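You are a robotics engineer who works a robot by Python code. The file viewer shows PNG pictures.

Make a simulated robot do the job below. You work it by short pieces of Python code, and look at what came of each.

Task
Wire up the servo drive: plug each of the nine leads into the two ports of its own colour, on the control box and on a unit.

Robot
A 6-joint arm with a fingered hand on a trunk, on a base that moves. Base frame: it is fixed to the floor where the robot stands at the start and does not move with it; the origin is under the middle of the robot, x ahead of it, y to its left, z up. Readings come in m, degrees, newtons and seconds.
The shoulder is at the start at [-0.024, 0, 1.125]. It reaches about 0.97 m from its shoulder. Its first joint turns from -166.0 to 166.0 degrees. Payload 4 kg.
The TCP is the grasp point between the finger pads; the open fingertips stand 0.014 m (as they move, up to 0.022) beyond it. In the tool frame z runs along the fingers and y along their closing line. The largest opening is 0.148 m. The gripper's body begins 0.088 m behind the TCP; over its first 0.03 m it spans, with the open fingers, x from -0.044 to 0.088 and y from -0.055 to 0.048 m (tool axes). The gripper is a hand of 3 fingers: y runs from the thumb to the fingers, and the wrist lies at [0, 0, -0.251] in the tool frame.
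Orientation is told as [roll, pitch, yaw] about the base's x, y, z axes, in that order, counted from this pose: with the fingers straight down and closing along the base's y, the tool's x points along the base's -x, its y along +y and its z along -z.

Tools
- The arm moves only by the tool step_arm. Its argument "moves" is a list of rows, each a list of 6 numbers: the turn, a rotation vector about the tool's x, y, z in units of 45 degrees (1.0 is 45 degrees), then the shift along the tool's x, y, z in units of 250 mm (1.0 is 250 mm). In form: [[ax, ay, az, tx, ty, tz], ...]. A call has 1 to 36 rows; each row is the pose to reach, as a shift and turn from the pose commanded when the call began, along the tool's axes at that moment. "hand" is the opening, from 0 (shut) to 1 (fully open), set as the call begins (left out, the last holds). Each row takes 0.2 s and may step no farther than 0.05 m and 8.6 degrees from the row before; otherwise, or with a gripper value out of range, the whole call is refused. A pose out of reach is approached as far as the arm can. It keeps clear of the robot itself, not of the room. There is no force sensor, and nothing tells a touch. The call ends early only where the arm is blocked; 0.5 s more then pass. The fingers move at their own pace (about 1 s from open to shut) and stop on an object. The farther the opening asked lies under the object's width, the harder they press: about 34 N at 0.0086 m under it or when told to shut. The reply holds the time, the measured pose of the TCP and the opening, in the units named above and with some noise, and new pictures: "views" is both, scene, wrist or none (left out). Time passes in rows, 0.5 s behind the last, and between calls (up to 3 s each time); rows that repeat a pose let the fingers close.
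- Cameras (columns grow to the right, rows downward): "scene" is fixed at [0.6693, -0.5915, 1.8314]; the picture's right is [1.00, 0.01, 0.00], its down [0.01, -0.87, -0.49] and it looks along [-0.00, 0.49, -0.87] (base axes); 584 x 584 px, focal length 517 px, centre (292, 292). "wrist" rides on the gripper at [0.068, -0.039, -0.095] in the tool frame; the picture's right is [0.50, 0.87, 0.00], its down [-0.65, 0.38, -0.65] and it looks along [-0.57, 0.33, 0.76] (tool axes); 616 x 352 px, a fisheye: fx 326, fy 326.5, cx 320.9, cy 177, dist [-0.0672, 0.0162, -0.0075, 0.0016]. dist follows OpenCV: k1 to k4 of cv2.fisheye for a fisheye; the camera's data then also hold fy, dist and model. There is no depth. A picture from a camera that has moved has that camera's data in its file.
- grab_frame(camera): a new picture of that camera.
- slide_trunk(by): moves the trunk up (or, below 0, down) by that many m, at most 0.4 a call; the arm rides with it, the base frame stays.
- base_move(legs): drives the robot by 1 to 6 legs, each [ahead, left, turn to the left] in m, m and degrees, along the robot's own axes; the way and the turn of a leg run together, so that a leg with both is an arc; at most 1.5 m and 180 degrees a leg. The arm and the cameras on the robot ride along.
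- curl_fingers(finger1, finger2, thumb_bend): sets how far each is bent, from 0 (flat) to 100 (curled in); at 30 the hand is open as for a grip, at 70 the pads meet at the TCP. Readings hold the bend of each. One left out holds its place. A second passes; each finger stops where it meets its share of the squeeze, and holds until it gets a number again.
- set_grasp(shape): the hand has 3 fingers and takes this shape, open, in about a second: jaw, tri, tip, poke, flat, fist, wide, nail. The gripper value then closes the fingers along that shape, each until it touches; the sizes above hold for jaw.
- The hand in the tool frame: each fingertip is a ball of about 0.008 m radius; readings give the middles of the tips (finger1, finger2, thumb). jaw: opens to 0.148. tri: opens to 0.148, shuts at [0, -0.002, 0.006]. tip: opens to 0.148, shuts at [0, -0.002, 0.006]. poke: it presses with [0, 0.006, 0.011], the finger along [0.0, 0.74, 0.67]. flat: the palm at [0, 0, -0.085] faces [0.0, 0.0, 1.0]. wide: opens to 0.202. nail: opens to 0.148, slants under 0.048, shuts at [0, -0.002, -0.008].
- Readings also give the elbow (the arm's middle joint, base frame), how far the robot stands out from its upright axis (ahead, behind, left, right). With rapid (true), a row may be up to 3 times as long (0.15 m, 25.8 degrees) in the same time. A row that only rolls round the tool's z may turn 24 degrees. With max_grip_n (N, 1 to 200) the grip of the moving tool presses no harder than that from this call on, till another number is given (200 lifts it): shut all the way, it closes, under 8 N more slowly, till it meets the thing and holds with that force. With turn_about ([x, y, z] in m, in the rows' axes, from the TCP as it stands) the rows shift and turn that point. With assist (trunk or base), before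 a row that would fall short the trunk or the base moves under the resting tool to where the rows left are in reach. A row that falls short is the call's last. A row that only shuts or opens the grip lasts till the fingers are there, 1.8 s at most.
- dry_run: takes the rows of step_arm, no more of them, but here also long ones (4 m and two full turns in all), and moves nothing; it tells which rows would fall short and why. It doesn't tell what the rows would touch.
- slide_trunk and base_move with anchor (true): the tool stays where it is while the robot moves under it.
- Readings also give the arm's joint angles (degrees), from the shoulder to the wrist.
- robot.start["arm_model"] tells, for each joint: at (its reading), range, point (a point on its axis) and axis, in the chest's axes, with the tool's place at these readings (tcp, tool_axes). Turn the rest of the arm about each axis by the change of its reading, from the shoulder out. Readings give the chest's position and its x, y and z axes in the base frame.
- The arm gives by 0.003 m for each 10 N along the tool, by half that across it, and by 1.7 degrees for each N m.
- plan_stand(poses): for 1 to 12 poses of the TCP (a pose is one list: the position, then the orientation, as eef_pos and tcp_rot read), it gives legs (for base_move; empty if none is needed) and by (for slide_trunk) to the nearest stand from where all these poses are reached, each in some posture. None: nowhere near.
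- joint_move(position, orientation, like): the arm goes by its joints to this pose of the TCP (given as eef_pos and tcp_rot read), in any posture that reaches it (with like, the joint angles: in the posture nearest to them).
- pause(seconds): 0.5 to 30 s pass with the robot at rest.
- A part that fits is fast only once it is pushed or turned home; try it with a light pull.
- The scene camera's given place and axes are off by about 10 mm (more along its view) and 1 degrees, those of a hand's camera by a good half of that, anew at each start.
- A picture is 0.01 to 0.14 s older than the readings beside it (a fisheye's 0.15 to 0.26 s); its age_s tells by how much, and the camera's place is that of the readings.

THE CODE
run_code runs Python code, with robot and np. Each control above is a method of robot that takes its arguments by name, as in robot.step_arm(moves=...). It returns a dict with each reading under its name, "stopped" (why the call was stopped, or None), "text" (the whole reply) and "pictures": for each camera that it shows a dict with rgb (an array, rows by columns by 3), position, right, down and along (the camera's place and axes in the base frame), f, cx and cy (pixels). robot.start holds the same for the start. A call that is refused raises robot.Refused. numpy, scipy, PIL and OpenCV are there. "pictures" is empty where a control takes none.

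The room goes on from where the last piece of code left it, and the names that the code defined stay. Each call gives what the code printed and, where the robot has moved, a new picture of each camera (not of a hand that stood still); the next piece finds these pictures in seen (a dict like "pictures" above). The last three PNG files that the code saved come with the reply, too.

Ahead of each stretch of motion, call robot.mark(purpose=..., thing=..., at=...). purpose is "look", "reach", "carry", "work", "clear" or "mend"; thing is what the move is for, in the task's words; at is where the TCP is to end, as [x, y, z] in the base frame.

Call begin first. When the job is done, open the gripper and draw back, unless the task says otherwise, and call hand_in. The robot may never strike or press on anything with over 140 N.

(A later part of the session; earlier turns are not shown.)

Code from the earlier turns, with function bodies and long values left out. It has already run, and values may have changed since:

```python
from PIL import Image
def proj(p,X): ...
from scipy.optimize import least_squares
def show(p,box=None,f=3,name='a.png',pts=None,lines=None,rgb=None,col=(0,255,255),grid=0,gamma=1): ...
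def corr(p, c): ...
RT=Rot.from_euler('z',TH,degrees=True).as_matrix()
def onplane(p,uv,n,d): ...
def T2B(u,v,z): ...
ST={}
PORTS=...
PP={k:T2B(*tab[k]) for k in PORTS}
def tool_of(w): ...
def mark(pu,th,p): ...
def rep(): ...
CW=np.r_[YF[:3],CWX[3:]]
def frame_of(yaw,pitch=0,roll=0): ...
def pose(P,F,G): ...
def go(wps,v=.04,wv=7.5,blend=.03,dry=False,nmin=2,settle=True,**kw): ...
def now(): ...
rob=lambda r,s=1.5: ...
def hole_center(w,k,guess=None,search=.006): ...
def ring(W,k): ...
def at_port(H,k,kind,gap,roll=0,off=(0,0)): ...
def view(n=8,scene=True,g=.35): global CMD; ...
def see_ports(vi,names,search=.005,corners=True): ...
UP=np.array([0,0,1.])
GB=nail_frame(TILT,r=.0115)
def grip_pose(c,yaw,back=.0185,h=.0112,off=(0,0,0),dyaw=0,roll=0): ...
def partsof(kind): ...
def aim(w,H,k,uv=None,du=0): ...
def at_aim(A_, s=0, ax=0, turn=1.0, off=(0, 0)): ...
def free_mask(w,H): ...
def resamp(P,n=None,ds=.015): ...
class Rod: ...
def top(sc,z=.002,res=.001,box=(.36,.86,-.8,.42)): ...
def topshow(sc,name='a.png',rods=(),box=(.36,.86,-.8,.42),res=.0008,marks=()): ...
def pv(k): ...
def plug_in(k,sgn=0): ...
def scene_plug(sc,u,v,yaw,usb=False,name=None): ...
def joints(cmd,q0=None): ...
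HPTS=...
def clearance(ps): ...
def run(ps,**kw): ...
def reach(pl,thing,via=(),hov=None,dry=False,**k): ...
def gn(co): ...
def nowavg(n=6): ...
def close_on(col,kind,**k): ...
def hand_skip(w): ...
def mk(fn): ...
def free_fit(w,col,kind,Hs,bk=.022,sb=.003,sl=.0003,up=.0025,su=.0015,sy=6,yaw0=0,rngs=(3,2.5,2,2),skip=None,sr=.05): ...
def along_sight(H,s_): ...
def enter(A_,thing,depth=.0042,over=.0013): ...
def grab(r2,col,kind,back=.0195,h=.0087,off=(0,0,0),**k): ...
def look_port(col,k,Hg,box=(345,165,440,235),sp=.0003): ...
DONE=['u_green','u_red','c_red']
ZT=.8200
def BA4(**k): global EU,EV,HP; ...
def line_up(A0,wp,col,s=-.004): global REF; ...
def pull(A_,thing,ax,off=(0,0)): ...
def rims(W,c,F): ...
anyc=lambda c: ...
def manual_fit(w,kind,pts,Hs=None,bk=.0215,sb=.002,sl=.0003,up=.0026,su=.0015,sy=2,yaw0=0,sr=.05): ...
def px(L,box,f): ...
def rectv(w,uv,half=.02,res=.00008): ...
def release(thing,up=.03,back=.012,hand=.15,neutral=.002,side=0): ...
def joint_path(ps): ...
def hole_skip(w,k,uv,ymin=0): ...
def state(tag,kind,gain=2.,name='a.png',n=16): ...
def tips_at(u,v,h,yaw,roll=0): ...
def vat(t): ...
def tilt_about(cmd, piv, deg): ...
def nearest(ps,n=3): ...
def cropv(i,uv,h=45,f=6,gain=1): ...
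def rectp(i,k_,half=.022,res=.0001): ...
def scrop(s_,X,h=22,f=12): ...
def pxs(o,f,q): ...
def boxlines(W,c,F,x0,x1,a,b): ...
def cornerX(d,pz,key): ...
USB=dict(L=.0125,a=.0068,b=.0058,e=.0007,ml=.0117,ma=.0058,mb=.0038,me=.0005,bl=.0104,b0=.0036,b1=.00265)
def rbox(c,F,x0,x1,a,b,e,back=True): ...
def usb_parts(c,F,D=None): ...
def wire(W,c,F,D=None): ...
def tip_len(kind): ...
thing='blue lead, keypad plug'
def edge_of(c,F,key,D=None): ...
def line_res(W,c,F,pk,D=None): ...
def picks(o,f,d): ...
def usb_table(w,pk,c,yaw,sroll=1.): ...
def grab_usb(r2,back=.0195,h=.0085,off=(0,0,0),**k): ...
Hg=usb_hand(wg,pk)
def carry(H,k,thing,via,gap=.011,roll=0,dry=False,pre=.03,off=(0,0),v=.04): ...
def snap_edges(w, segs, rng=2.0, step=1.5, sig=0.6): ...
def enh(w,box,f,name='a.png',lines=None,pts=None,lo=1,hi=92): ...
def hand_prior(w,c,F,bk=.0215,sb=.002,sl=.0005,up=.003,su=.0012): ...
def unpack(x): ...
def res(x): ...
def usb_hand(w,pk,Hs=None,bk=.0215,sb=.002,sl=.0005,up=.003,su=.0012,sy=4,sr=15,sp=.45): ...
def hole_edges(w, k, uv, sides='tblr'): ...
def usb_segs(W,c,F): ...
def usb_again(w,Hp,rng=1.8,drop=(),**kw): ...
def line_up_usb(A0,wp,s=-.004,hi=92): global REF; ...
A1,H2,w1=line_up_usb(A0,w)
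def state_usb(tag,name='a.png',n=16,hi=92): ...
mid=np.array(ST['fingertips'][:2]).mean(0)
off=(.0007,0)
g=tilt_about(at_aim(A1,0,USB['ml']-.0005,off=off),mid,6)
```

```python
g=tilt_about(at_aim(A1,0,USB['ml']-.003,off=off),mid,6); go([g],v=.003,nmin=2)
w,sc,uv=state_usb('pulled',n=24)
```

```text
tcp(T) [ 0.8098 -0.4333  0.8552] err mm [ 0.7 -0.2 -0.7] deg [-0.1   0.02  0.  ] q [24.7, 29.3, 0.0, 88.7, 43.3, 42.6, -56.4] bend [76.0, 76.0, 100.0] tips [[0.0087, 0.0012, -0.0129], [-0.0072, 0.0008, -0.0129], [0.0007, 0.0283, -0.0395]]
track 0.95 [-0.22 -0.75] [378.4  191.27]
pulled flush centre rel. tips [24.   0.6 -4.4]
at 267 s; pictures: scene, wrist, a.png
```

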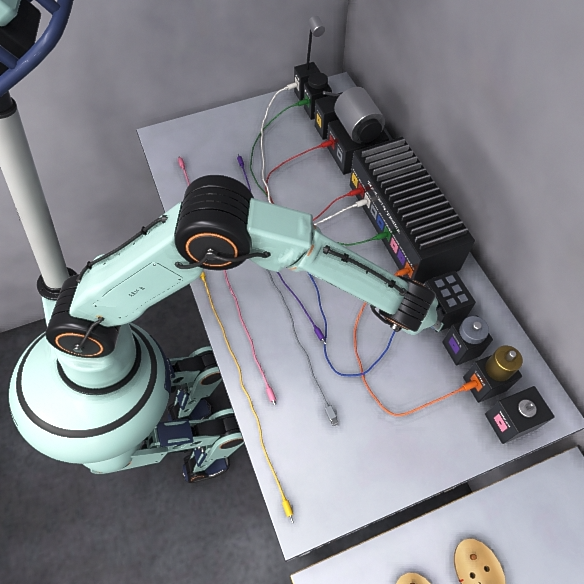

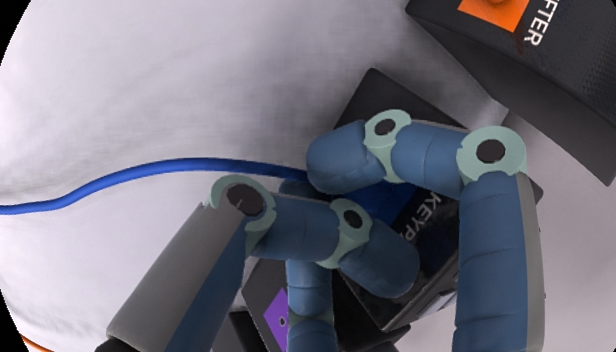

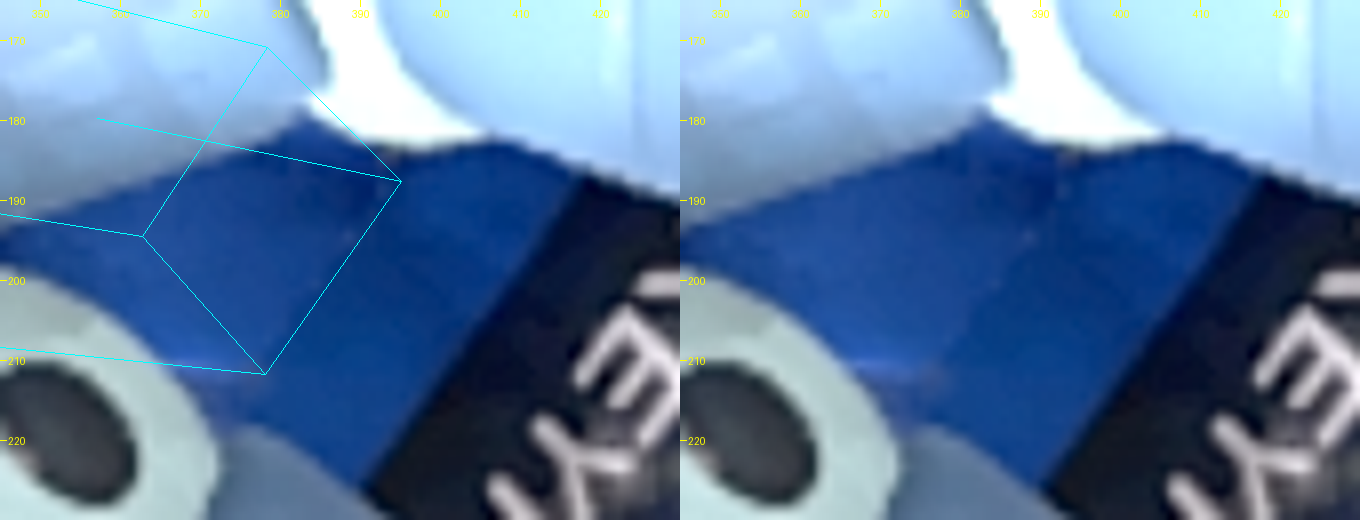

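```python
DONE.append('u_bl')
release(thing)
thing='blue lead, control box plug'; pr=dict(c=T2B(.648,-.228,ZT+.006),yaw=88)
reach(pr,thing,via=[pose(T2B(.745,-.40,.935),frame_of(25),GB),pose(T2B(.675,-.31,.925),frame_of(70),GB)],back=.0195,h=.0089,hov=(-.014,.014,.045))
vi,w,sc=view(14); W=corr(w,CW); show(w,None,2,'a.png',lines=wire(W,pr['c'],frame_of(88))); topshow(sc,'b.png',res=.001)
```

```text
clear: box 0.025 table 0.047 wall 0.653 rows 16
tcp(T) [ 0.6328 -0.2635  0.8649] err mm [ 0.1 -0.3  0.2] deg [ 0.22 -0.14 -0.12] q [13.1, 12.8, 0.0, 113.7, 34.0, 52.4, -124.2] bend [70.0, 69.0, 96.0] tips [[0.0161, 0.0092, -0.0071], [-0.0169, 0.0091, -0.0075], [-0.0003, 0.0242, -0.034]]
at 273 s; pictures: scene, wrist, a.png, b.png
```

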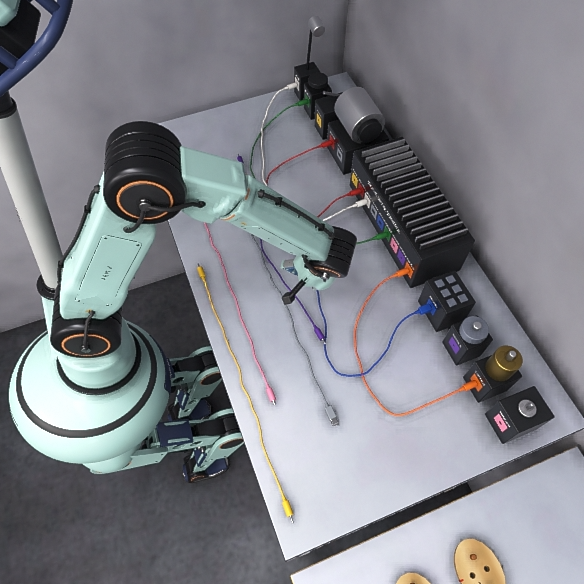

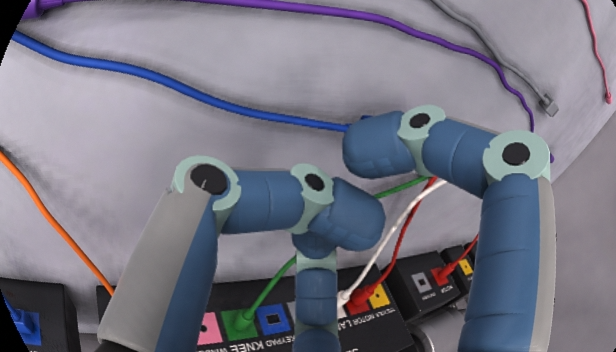

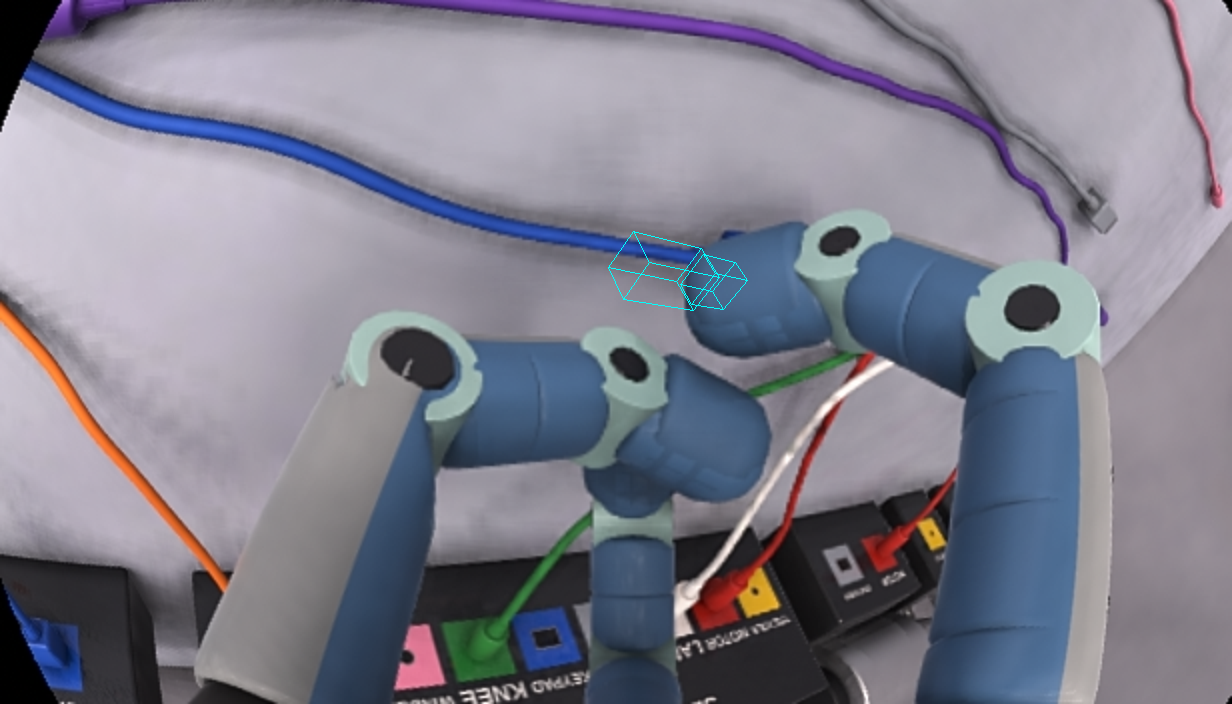

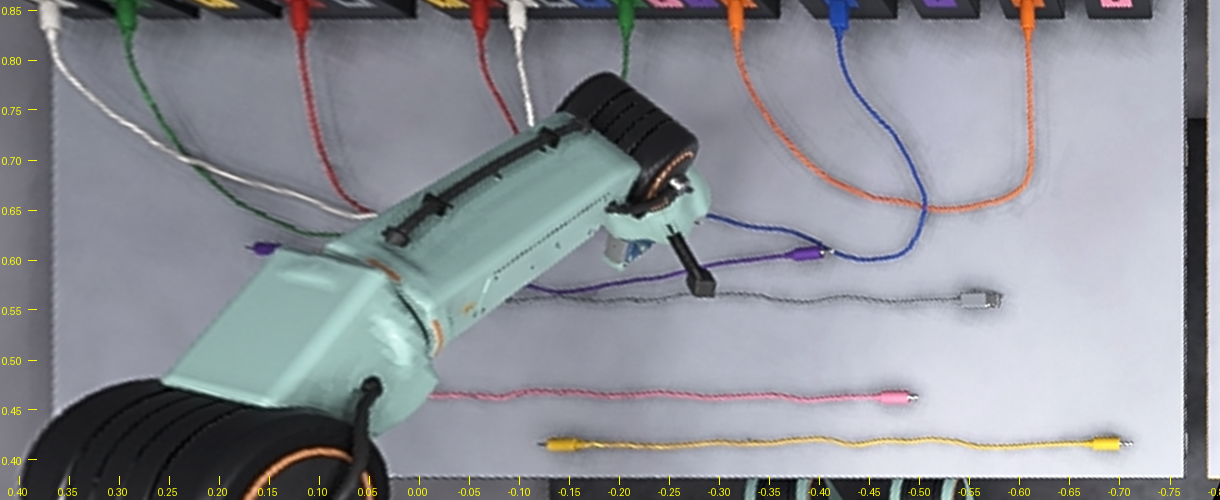

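```python
Xc=onplane(W,np.array([(362,115.5)]),UP,ZT)[0]; Xk=onplane(W,np.array([(250,115),(300,122),(345,128)]),UP,ZT+.003); print((Xc@RT).round(4),(Xk@RT).round(4))
d=(Xk[1]-Xk[0])@RT; y_=np.degrees(np.arctan2(d[1],d[0])); print(y_)
F=frame_of(90); pr=dict(c=Xc+F@[USB['L'],-USB['a'],USB['b']],yaw=90); print(pr['c']@RT)
hv=grip_pose(pr['c'],pr['yaw'],off=(-.003,.012,.021),back=.0195,h=.0089); mark('reach',thing,grip_pose(pr['c'],90,back=.0195,h=.0085)[0]); go([hv],v=.02,nmin=3)
vi,w,sc=view(16,False); rep(); W=corr(w,CW); show(w,(250,90,420,220),7,'a.png',lines=wire(W,pr['c'],F),grid=10,gamma=.8)
```

```text
[ 0.6348 -0.2126  0.82  ] [[ 0.6455 -0.2755  0.823 ]
 [ 0.6448 -0.2488  0.823 ]
 [ 0.6433 -0.2208  0.823 ]]
91.53583404058783
[ 0.64123144 -0.20071165  0.82590698]
tcp(T) [ 0.6284 -0.2249  0.8403] err mm [-0.5  0.4 -0.2] deg [-0.02 -0.01  0.  ] q [7.9, 14.4, 0.0, 116.0, 35.5, 47.6, -124.1] bend [70.0, 69.0, 100.0] tips [[0.0161, 0.0092, -0.0071], [-0.0169, 0.0091, -0.0075], [0.0002, 0.0285, -0.0392]]
at 275 s; pictures: scene, wrist, a.png
```

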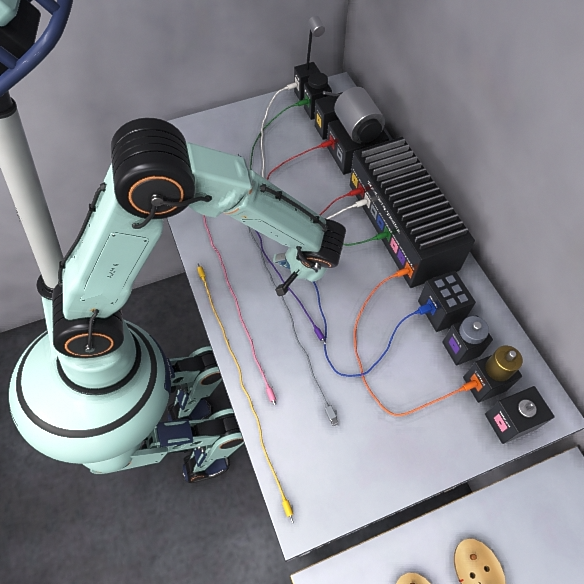

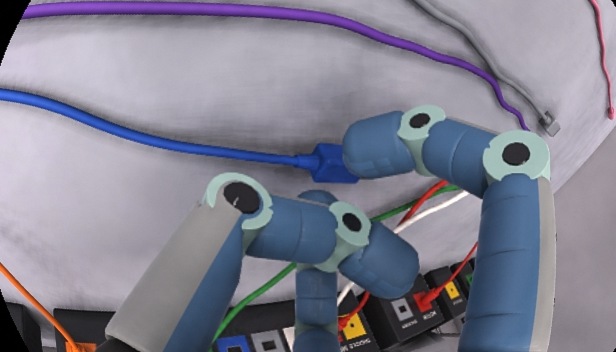

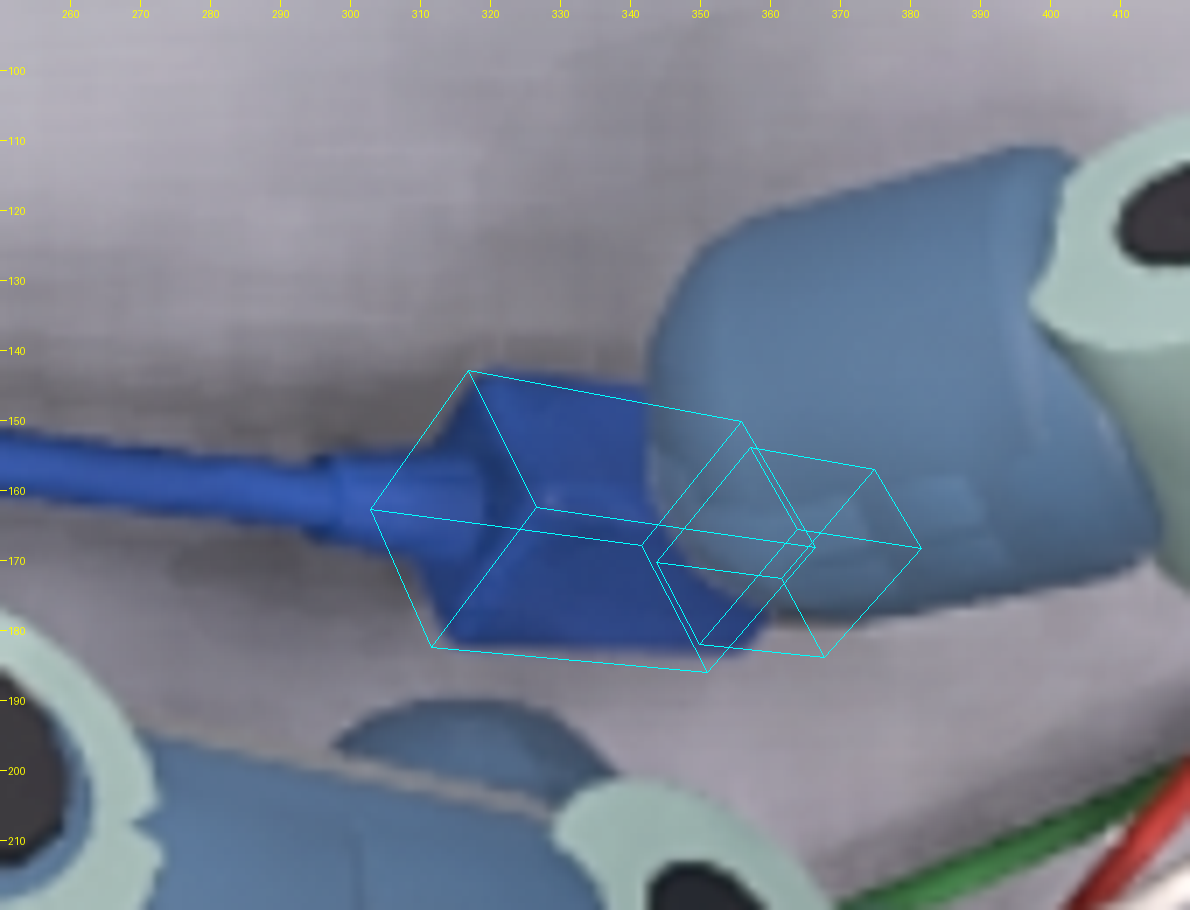

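```python
sg=picks((250,90),7,{'bx+-':[(505,370),(630,383)],'b-y-':[(470,385),(440,440)],'b--z':[(420,580),(440,625)],'bx-+':[(480,645),(720,655)],'b+y+':[(768,622),(750,645)]})
pk=snap_edges(w,sg); pk[1]=[q for Q in snap_edges(w,picks((250,90),7,{0:[(350,456),(420,453)],1:[(345,540),(395,551)]})).values() for q in Q]
pk.update(picks((250,90),7,{'bx++':[(550,497),(630,505)],'b-y+':[(505,545),(470,605)]}))
def usb_table(w,pk,c,yaw,sroll=1.,D=None):
    D=D or USB; W=corr(w,CW); cf=lambda x:(np.r_[c[:2]+x[:2],ZT+D['b']],frame_of(yaw+x[2]*1000,0,x[3]*1000))
    o=least_squares(lambda x:np.r_[rob(line_res(W,*cf(x),pk,D)/.5,1.5),x[3]*1000/sroll],np.zeros(4),x_scale=.001); c_,F=cf(o.x)
    print('box plug',(c_@RT).round(4),'yaw %.1f roll %.1f cost %.1f'%(yaw+o.x[2]*1000,o.x[3]*1000,2*o.cost),line_res(W,c_,F,pk,D).round(1)); return dict(c=c_,F=F,yaw=yaw+o.x[2]*1000,W=W)
D2=dict(USB,a=USB['b'],b=USB['a'],ma=USB['mb'],mb=USB['ma'])
r2=usb_table(w,pk,pr['c'],93); r3=usb_table(w,pk,pr['c'],93,D=D2)
pts=[q for Q in pk.values() for q in Q]
Image.fromarray(np.vstack([np.array(enh(w,(285,135,385,195),10,None,lines=wire(W,r_['c'],r_['F'],D_),pts=pts,hi=99)) for r_,D_ in((r2,USB),(r3,D2))])).save('a.png')
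```

```text
box plug [ 0.6402 -0.1998  0.8259] yaw 93.5 roll -0.9 cost 34.7 [ 0.5  0.6  0.8  1.1  1.1  0.7  0.8  1.  -0.2 -0.2 -0.3 -0.1  0.1 -0.
 -0.3 -0.3 -0.5 -0.4 -0.3 -0.2 -0.2 -0.1 -0.2 -0.1 -0.1  0.   0.1 -0.1
 -0.3 -0.4 -0.4 -0.3 -0.8 -0.3 -0.3  0.  -0.1  0.3  0.4  0.2  0.2  0.6
  0.4  1.   0.8  1.3  0.8]
box plug [ 0.6397 -0.2007  0.8264] yaw 93.8 roll 0.4 cost 52.9 [ 0.5  0.5  0.7  1.   0.9  0.6  0.6  0.9 -1.7 -1.7 -1.8 -1.6  0.  -0.1
 -0.3 -0.3 -0.4 -0.3 -0.2 -0.1 -0.2 -0.1 -0.2 -0.1 -0.   0.1  0.2 -0.1
 -0.3 -0.4 -0.4 -0.3 -0.3  0.1 -0.4 -0.1 -0.2  0.1  0.3 -0.   0.   0.4
  0.2  3.1  2.9  1.6  0.9]
at 275 s; pictures: a.png
```

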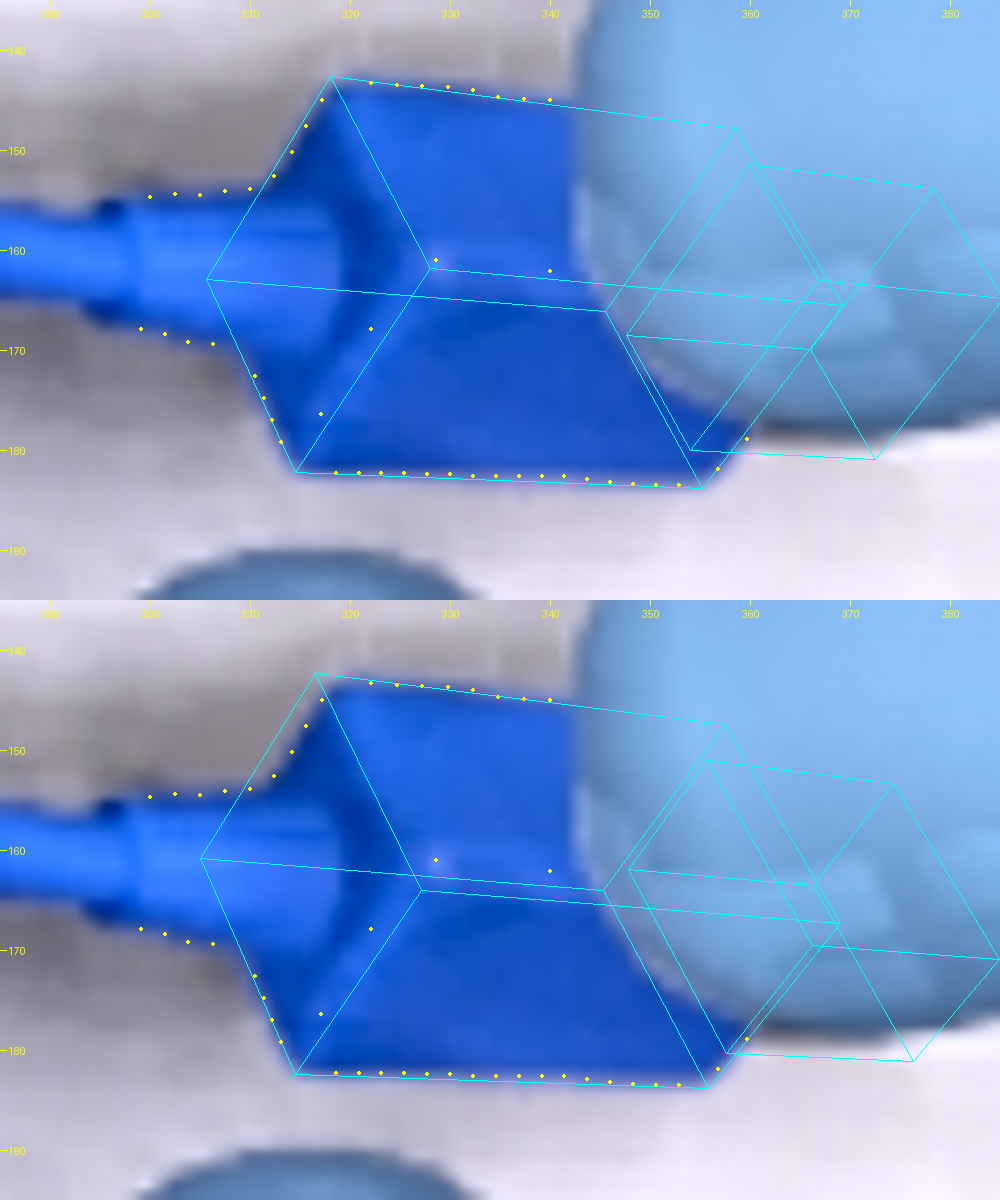

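```python
wg=grab_usb(r2,h=.0088,roll=-4,back=.019)
W=corr(wg,CW); p,R=tool_of(wg); Hn=dict(ct=Hg['ct'],Ft=Hg['Ft'])
enh(wg,(330,165,425,225),12,'a.png',hi=97)
```

```text
[[0.6246, -0.2166, 0.0088], [0.6575, -0.2148, 0.0114]]
before [[-15.9, 16.6, 2.8], [-16.0, -16.3, 5.5]]
tcp(T) [ 0.6413 -0.2213  0.8195] err mm [-0.9 -0.4 -0.1] deg [-0.26 -0.04  0.11] q [7.1, 17.2, 0.0, 115.9, 38.8, 43.3, -131.8] bend [76.0, 76.0, 100.0] tips [[0.0086, 0.0014, -0.0124], [-0.008, -0.0004, -0.0138], [-0.0007, 0.0279, -0.0402]]
at 277 s; pictures: scene, wrist, a.png
```

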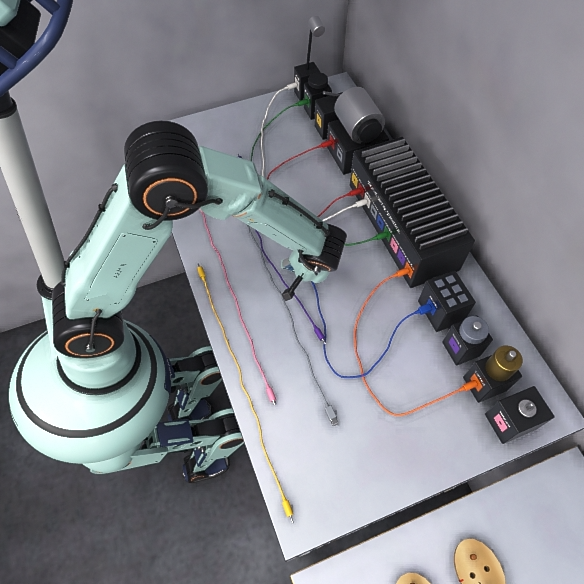

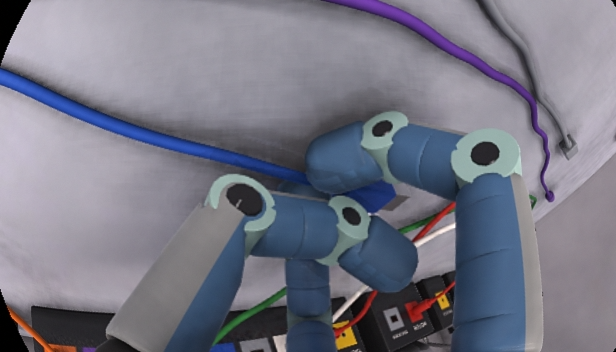

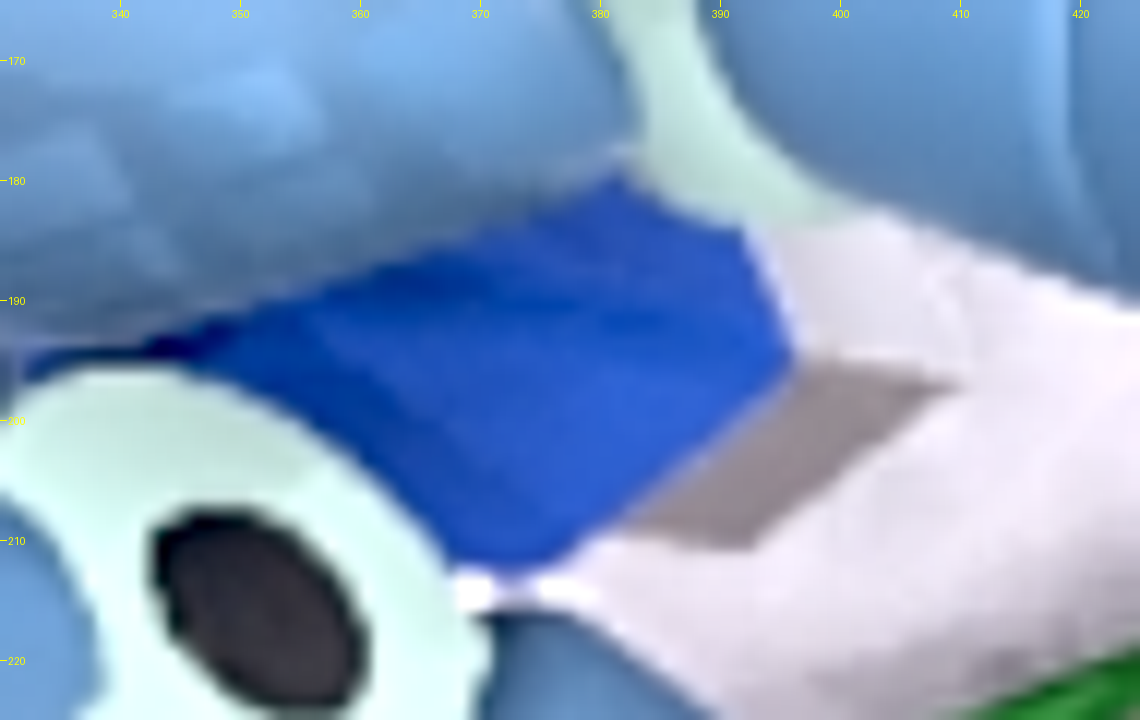

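```python
sg=picks((330,165),12,{'b+y+':[(770,385),(580,545)],'bx-+':[(465,572),(530,575)],'m+y+':[(930,412),(775,530)],'mx-+':[(640,541),(735,550)],'mx++':[(830,360),(930,378)],'b++z':[(750,245),(785,330)],'m++z':[(925,270),(955,350)]})
pk=snap_edges(wg,sg); Hg=usb_hand(wg,pk,sr=30)
enh(wg,(330,165,425,225),12,'a.png',hi=97,lines=wire(W,Hg['c'],Hg['F']),pts=Hg['E'][:,1:])
def neighbour_gap(cmd,others):
    # least gap of the hand's balls to seated plugs (body 26 mm, boot and cord behind)
    p,R=cmd; X=(p+HPTS[:,:3]@R.T)@RT; out={}
    for k_ in others:
        c=PP[k_]@RT; s=np.arange(0,.07,.001); r_=np.where(s<.026,.0075 if k_[2:] in('bl','grey') else .0063,np.where(s<.036,.0033,.0022))
        d=np.linalg.norm(X[:,None]-np.c_[c[0]-s,np.full(len(s),c[1]),np.full(len(s),c[2])][None],axis=2)-HPTS[:,3:4]-r_[None]; i,j=np.unravel_index(d.argmin(),d.shape); out[k_]=(round(d.min()*1000,1),HPTS[i,:3].round(3).tolist())
    return out
for gap in(.011,0,-.012,-.018): print(gap,neighbour_gap(at_port(Hg,'c_bl','usb',gap),['c_green','c_wh']))
nearest([at_port(Hg,'c_bl','usb',-.0185)]); print(HPTS.round(3).tolist())
```

```text
box tip [-2.9 43.2  7.9] px [398.  197.1] c rel. tips [23.1  0.1 -4.1] yaw -4.5 tilt 21.3 roll -4.3 rms 0.44 n 35 world [ 0.6405 -0.2029  0.8287] [89.3  2.7  0.5]
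priors [-0.9  0.9 -0.8 -1.1 -0.1] sd mm [0.5 0.6 0.8] deg [0.4 1.  0.6]
0.011 {'c_green': (np.float64(7.6), [-0.017, 0.01, -0.008]), 'c_wh': (np.float64(26.2), [0.034, 0.02, -0.02])}
0 {'c_green': (np.float64(5.4), [-0.034, 0.02, -0.02]), 'c_wh': (np.float64(23.3), [0.034, 0.02, -0.02])}
-0.012 {'c_green': (np.float64(3.5), [-0.017, 0.01, -0.008]), 'c_wh': (np.float64(22.1), [0.034, 0.02, -0.02])}
-0.018 {'c_green': (np.float64(3.5), [-0.017, 0.01, -0.008]), 'c_wh': (np.float64(22.1), [0.034, 0.02, -0.02])}
[([-0.048, 0.027, -0.043, 0.011], 'gap 0.0005 h 0.077'), ([-0.034, 0.02, -0.02, 0.009], 'gap 0.0017 h 0.054'), ([0.0, 0.028, -0.039, 0.009], 'gap 0.0038 h 0.072')]
[[0.017, 0.01, -0.008, 0.009], [-0.017, 0.01, -0.008, 0.009], [0.034, 0.02, -0.02, 0.009], [-0.034, 0.02, -0.02, 0.009], [0.048, 0.027, -0.043, 0.011], [-0.048, 0.027, -0.043, 0.011], [0.0, 0.028, -0.039, 0.009], [0.0, -0.03, -0.04, 0.011], [-0.044, -0.055, -0.088, 0.0], [-0.044, -0.055, -0.118, 0.0], [-0.044, 0.048, -0.088, 0.0], [-0.044, 0.048, -0.118, 0.0], [0.088, -0.055, -0.088, 0.0], [0.088, -0.055, -0.118, 0.0], [0.044, 0.048, -0.088, 0.0], [0.0, 0.0, -0.251, 0.05], [0.0, 0.0, -0.17, 0.045]]
at 277 s; pictures: a.png
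```

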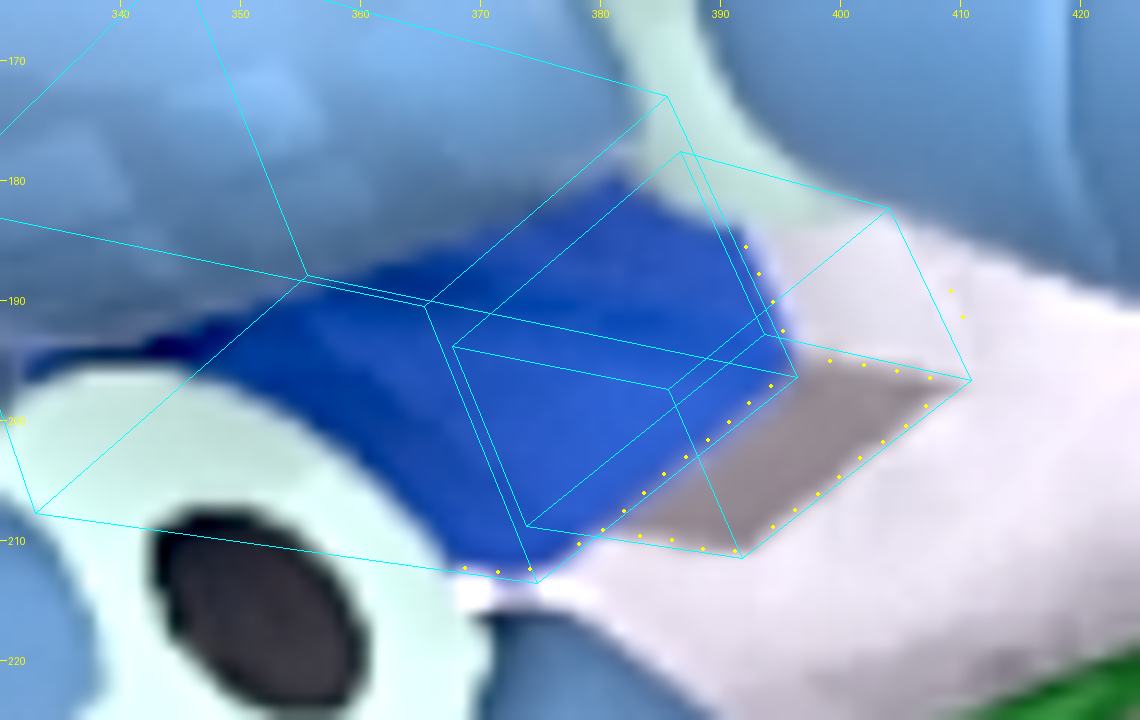

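```python
k='c_bl'
carry(Hg,k,thing,[(.645,-.200,.04,82),(.695,-.196,.075,48),(.752,-.195,.068,12)],gap=.017,pre=.034,off=(0,-.002))
vi,w,sc=view(24,True); see_ports(vi,[a for a in PORTS if a not in DONE]); BA4(); W=corr(w,CW)
H=usb_again(w,Hg,rng=2.5,sr=30); uv,s_,Xc=hole_center(w,k,search=.004); uv2=hole_edges(w,k,uv); print(uv,uv2,s_)
A0=aim(w,H,k,uv2)
enh(w,(340,175,445,230),11,'a.png',lines=wire(W,H['c'],H['F'])+[ring(W,k)-proj(W,PP[k])+uv2],pts=H['E'][:,1:]); enh(w,(340,175,445,230),11,'b.png')
```

```text
clear: box 0.036 table 0.009 wall 0.519 rows 17
tcp(T) [ 0.781  -0.1958  0.853 ] err mm [-0.1  0.5 -0. ] deg [0.05 0.04 0.19] q [-10.1, 20.3, 0.0, 101.6, -17.2, 27.2, 18.1] bend [76.0, 76.0, 100.0] tips [[0.0086, 0.0014, -0.0124], [-0.0093, -0.0001, -0.0131], [-0.0007, 0.0279, -0.0402]]
['c_bl 0.89 [0.  0.1]']
cost 191.5 n 668 CW [ 0.0012  0.0014  0.0031 -0.0001  0.0033 -0.0029] sd [0.0002 0.0007 0.0006 0.0006 0.0008 0.0006]
  TH 22.12 U0 0.8413 ZP 0.8633 ZA 0.8254 [0.001  0.0006 0.0007 0.0008] stand [-0.0022 -0.0026  0.0027  0.0042 -0.0037  0.0098 -0.0011  0.0001 -0.0011] intr [-0.  0.  0.] HS 0.01460 pitch 0.03498
box tip [-3.6 43.8  7.4] px [398.3 199.2] c rel. tips [23.1 -0.3 -4.2] yaw -3.9 tilt 20.0 roll -4.2 rms 0.22 n 27 world [ 0.8002 -0.1959  0.8615] [ 0.7  1.3 -0. ]
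priors [-0.1  0.2 -0.1 -1.  -0.1] sd mm [0.3 0.3 0.4] deg [0.4 1.1 0.6]
{'t': np.float64(-0.35), 'b': np.float64(-0.25), 'l': np.float64(-0.4), 'r': np.float64(-0.4)}
[419.62818124 205.09683466] [419.5873671  205.01089507] 0.8886374
hole px [419.6 205. ] score 1.00 map off [-0.  0. -0.] tip-hole [-16.6   -0.31  -1.28] ray [ 0.84 -0.4  -0.37]
at 281 s; pictures: scene, wrist, a.png, b.png
```

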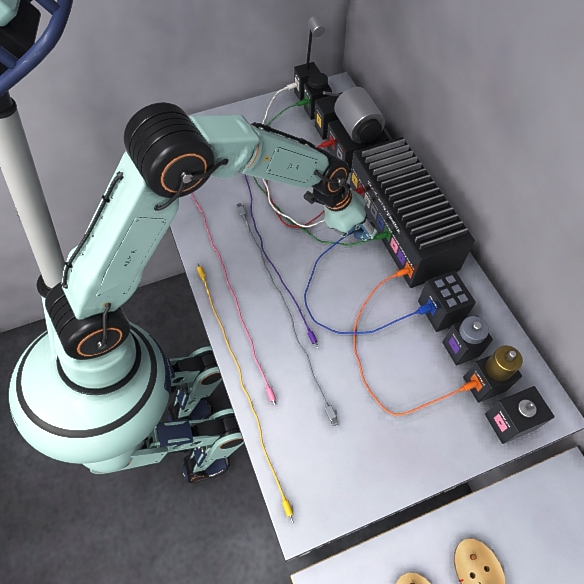

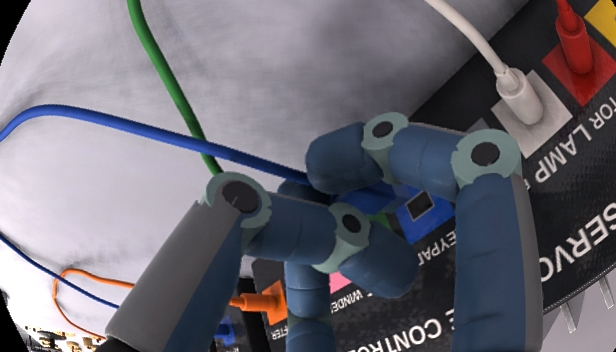

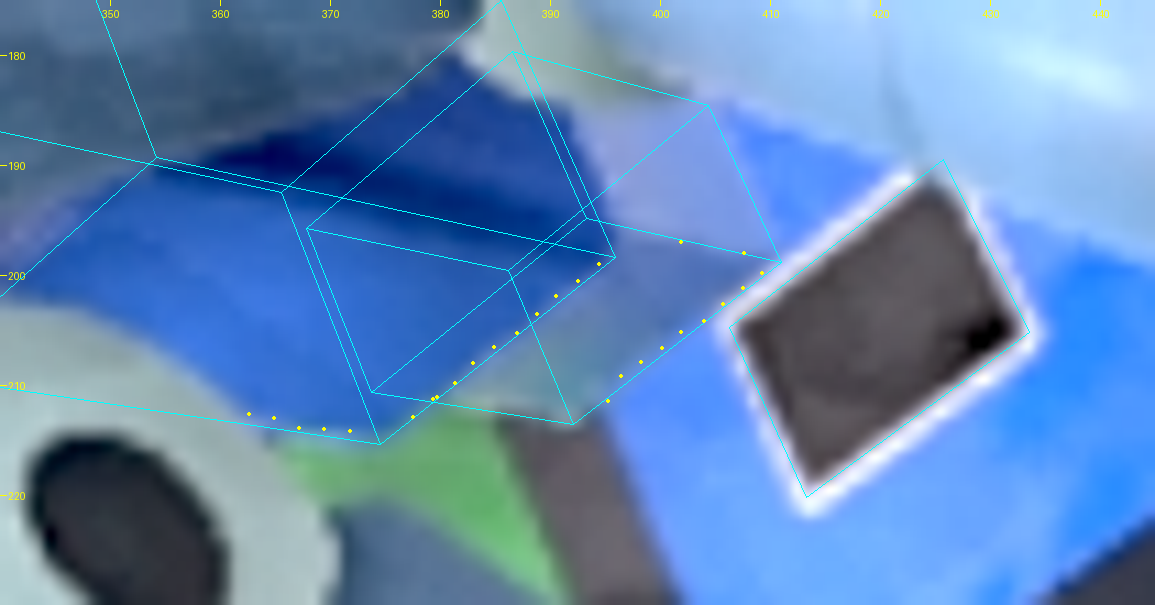

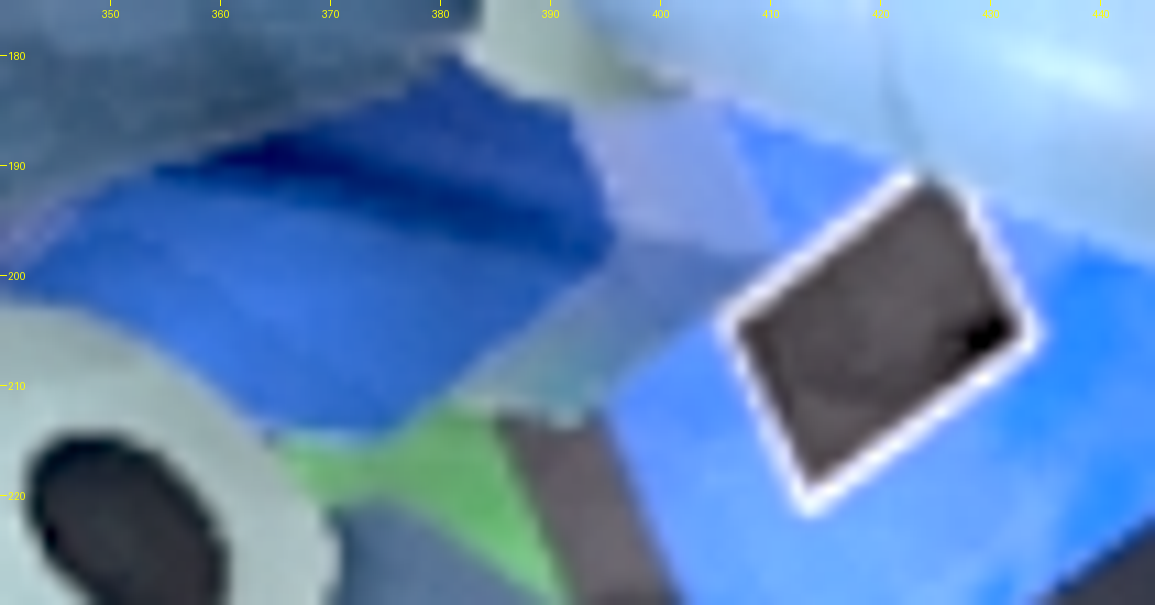

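```python
A1,H2,w1=line_up_usb(A0,w)
```

```text
tcp(T) [ 0.7936 -0.1939  0.8569] err mm [-0.5 -0.3  0.1] deg [-0.02  0.22 -0.02] q [-10.1, 22.3, 0.0, 97.0, -15.2, 31.2, 16.7] bend [76.0, 76.0, 100.0] tips [[0.0086, 0.0014, -0.0124], [-0.0093, -0.0001, -0.0131], [-0.0007, 0.0279, -0.0402]]
track 0.91 [-0.68 -0.29] [398.86 199.66]
box tip [-2.9 43.9  6.3] px [399.9 200.1] c rel. tips [22.6 -0.5 -5. ] yaw -3.0 tilt 17.7 roll -5.0 rms 0.36 n 29 world [ 0.8128 -0.1936  0.8649] [1.1 2.1 1. ]
priors [ 0.1  1.4  1.  -0.8 -0.3] sd mm [0.3 0.3 0.4] deg [0.4 1.  0.6]
hole px [398.9 199.7] score 1.00 map off [-0.  -0.7 -0.3] tip-hole [-3.77  2.01  1.71] ray [ 0.78 -0.45 -0.43]
tip px before [[398.3 199.2]]
at 282 s; pictures: scene, wrist, a.png, b.png
```

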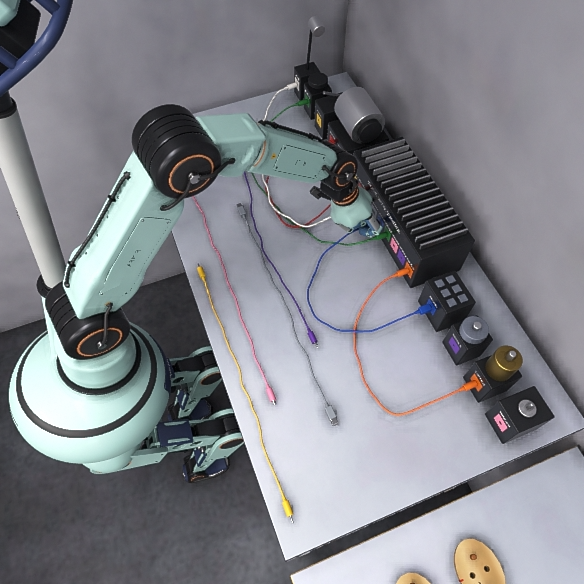

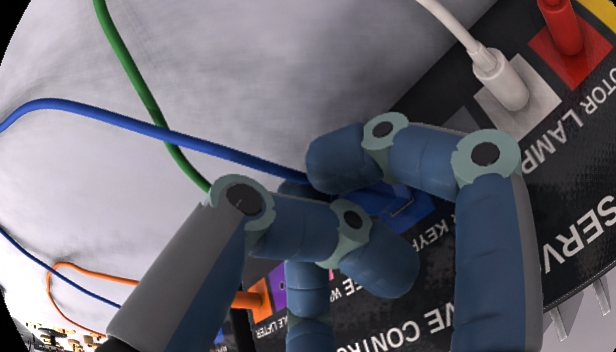

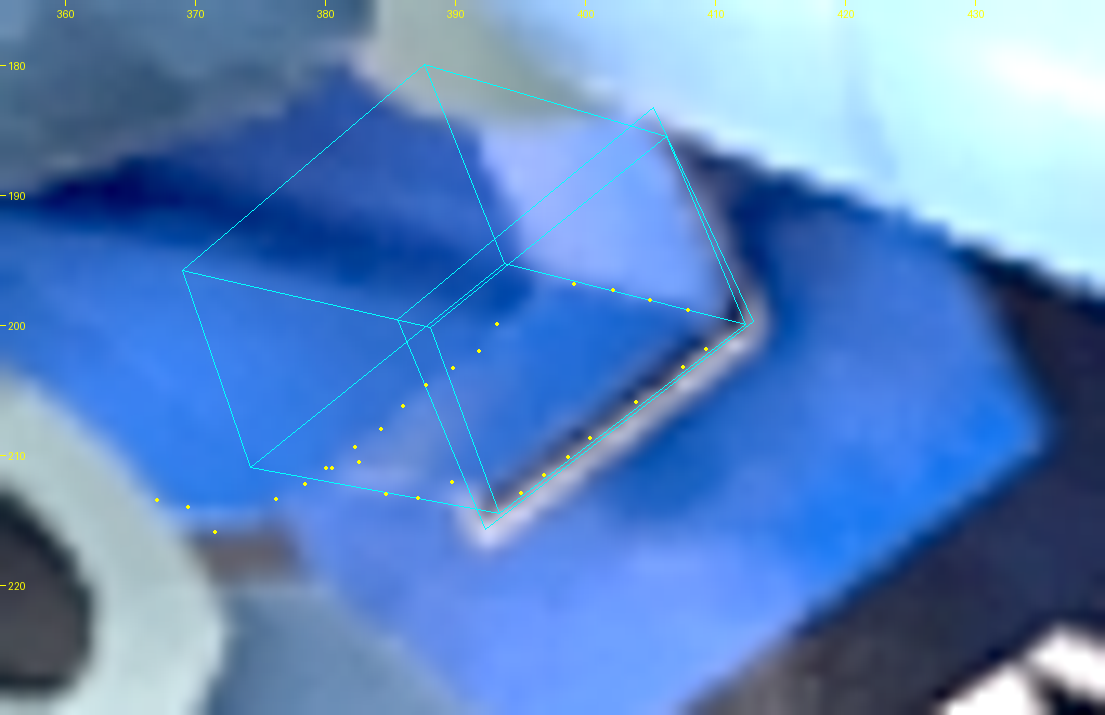

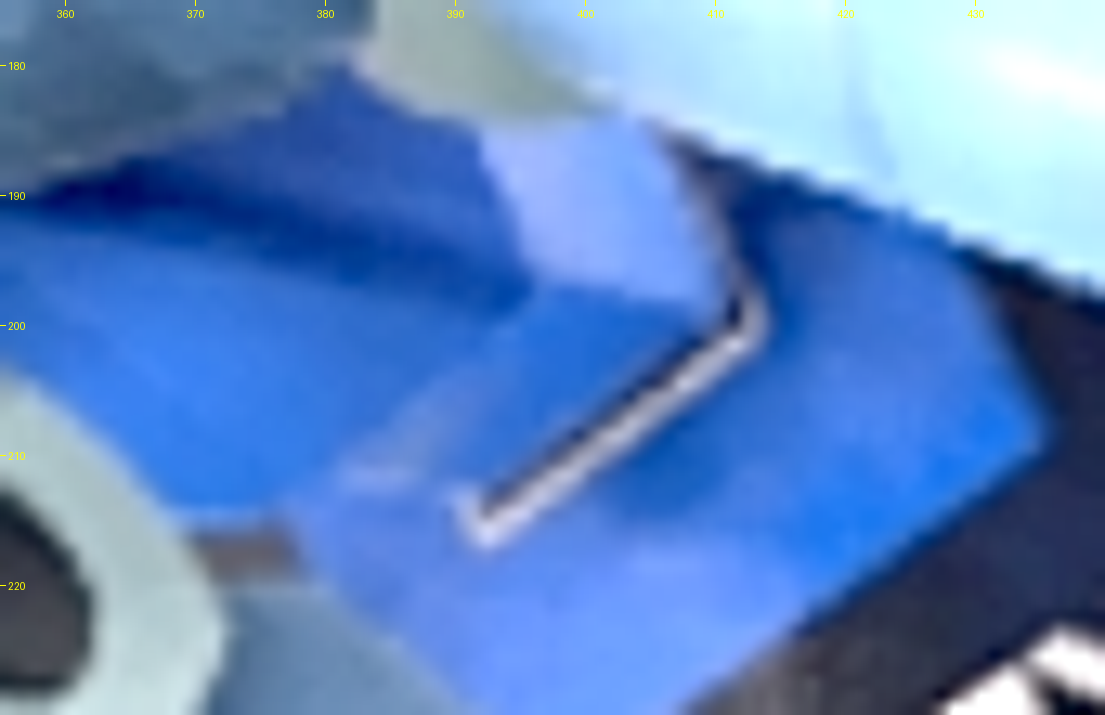

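```python
enter(A1,thing,depth=.0075); w,sc,uv=state_usb('entered'); print(neighbour_gap(now(),['c_green']))
```

```text
tcp(T) [ 0.8038 -0.1961  0.8547] err mm [-1.8 -0.3 -0. ] deg [-0.27 -0.03 -0.08] q [-9.8, 23.5, 0.0, 95.2, -15.4, 31.4, 16.6] bend [76.0, 77.0, 100.0] tips [[0.0079, 0.0, -0.0121], [-0.0093, 0.0001, -0.0147], [-0.0007, 0.0279, -0.0402]]
track 0.93 [0.64 0.36] [391.03 197.22]
entered flush centre rel. tips [30.1  0.8 -4. ]
{'c_green': (np.float64(4.2), [-0.017, 0.01, -0.008])}
at 284 s; pictures: scene, wrist, a.png
```

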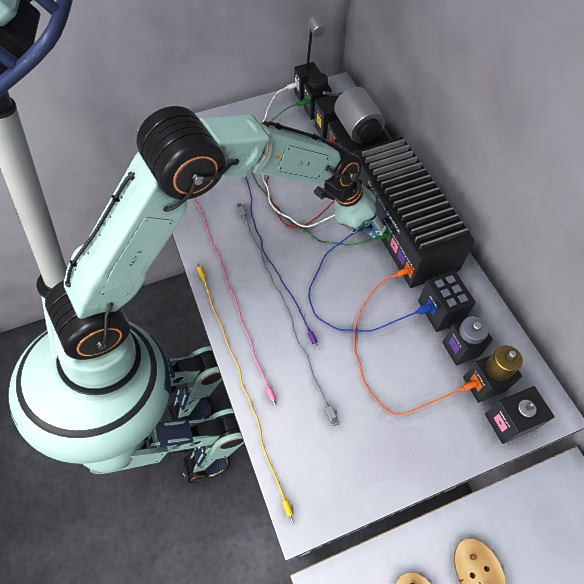

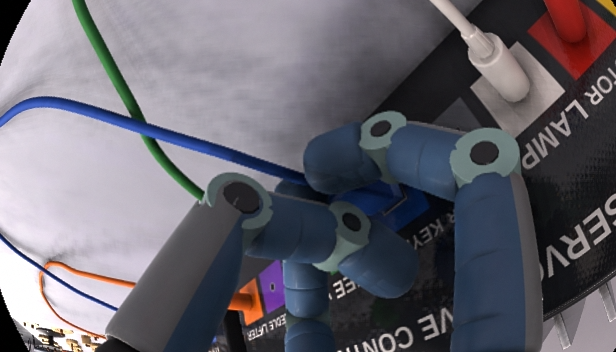

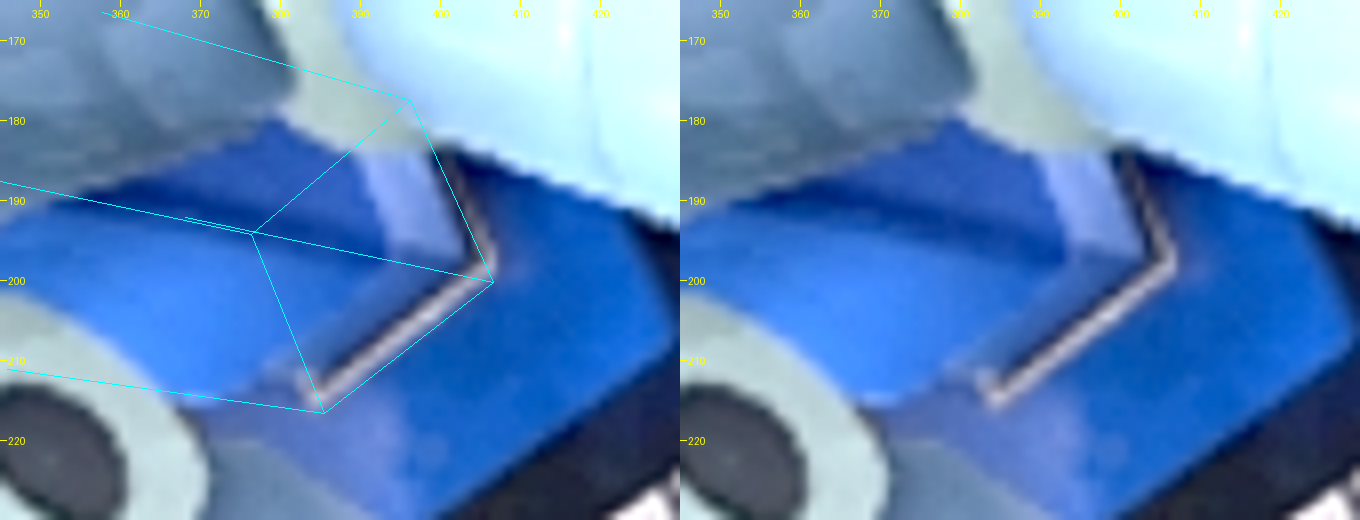

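```python
mid=np.array(ST['fingertips'][:2]).mean(0); off=(.0008,0)
go([tilt_about(at_aim(A1,0,.014,off=off),mid,1.5),tilt_about(at_aim(A1,0,USB['ml']+.012,off=off),mid,5)],v=.003,nmin=5,blend=.003); w,sc,uv=state_usb('pressed',n=24); nearest([now()],2); print(neighbour_gap(now(),['c_green']))
```

```text
tcp(T) [ 0.8183 -0.1952  0.8557] err mm [-5.2 -0.3  0.4] deg [-0.43  0.07  0.18] q [-10.0, 23.6, 0.0, 96.6, -20.7, 25.5, 21.5] bend [78.0, 78.0, 100.0] tips [[0.0072, -0.0046, -0.0147], [-0.0089, -0.0061, -0.0166], [-0.0007, 0.0279, -0.0402]]
track 0.86 [0.18 0.17] [364.33 188.38]
pressed flush centre rel. tips [22.5 -0.  -4.5]
[([-0.034, 0.02, -0.02, 0.009], 'gap 0.0021 h 0.056'), ([-0.048, 0.027, -0.043, 0.011], 'gap 0.0027 h 0.079')]
{'c_green': (np.float64(4.9), [-0.017, 0.01, -0.008])}
at 286 s; pictures: scene, wrist, a.png
```

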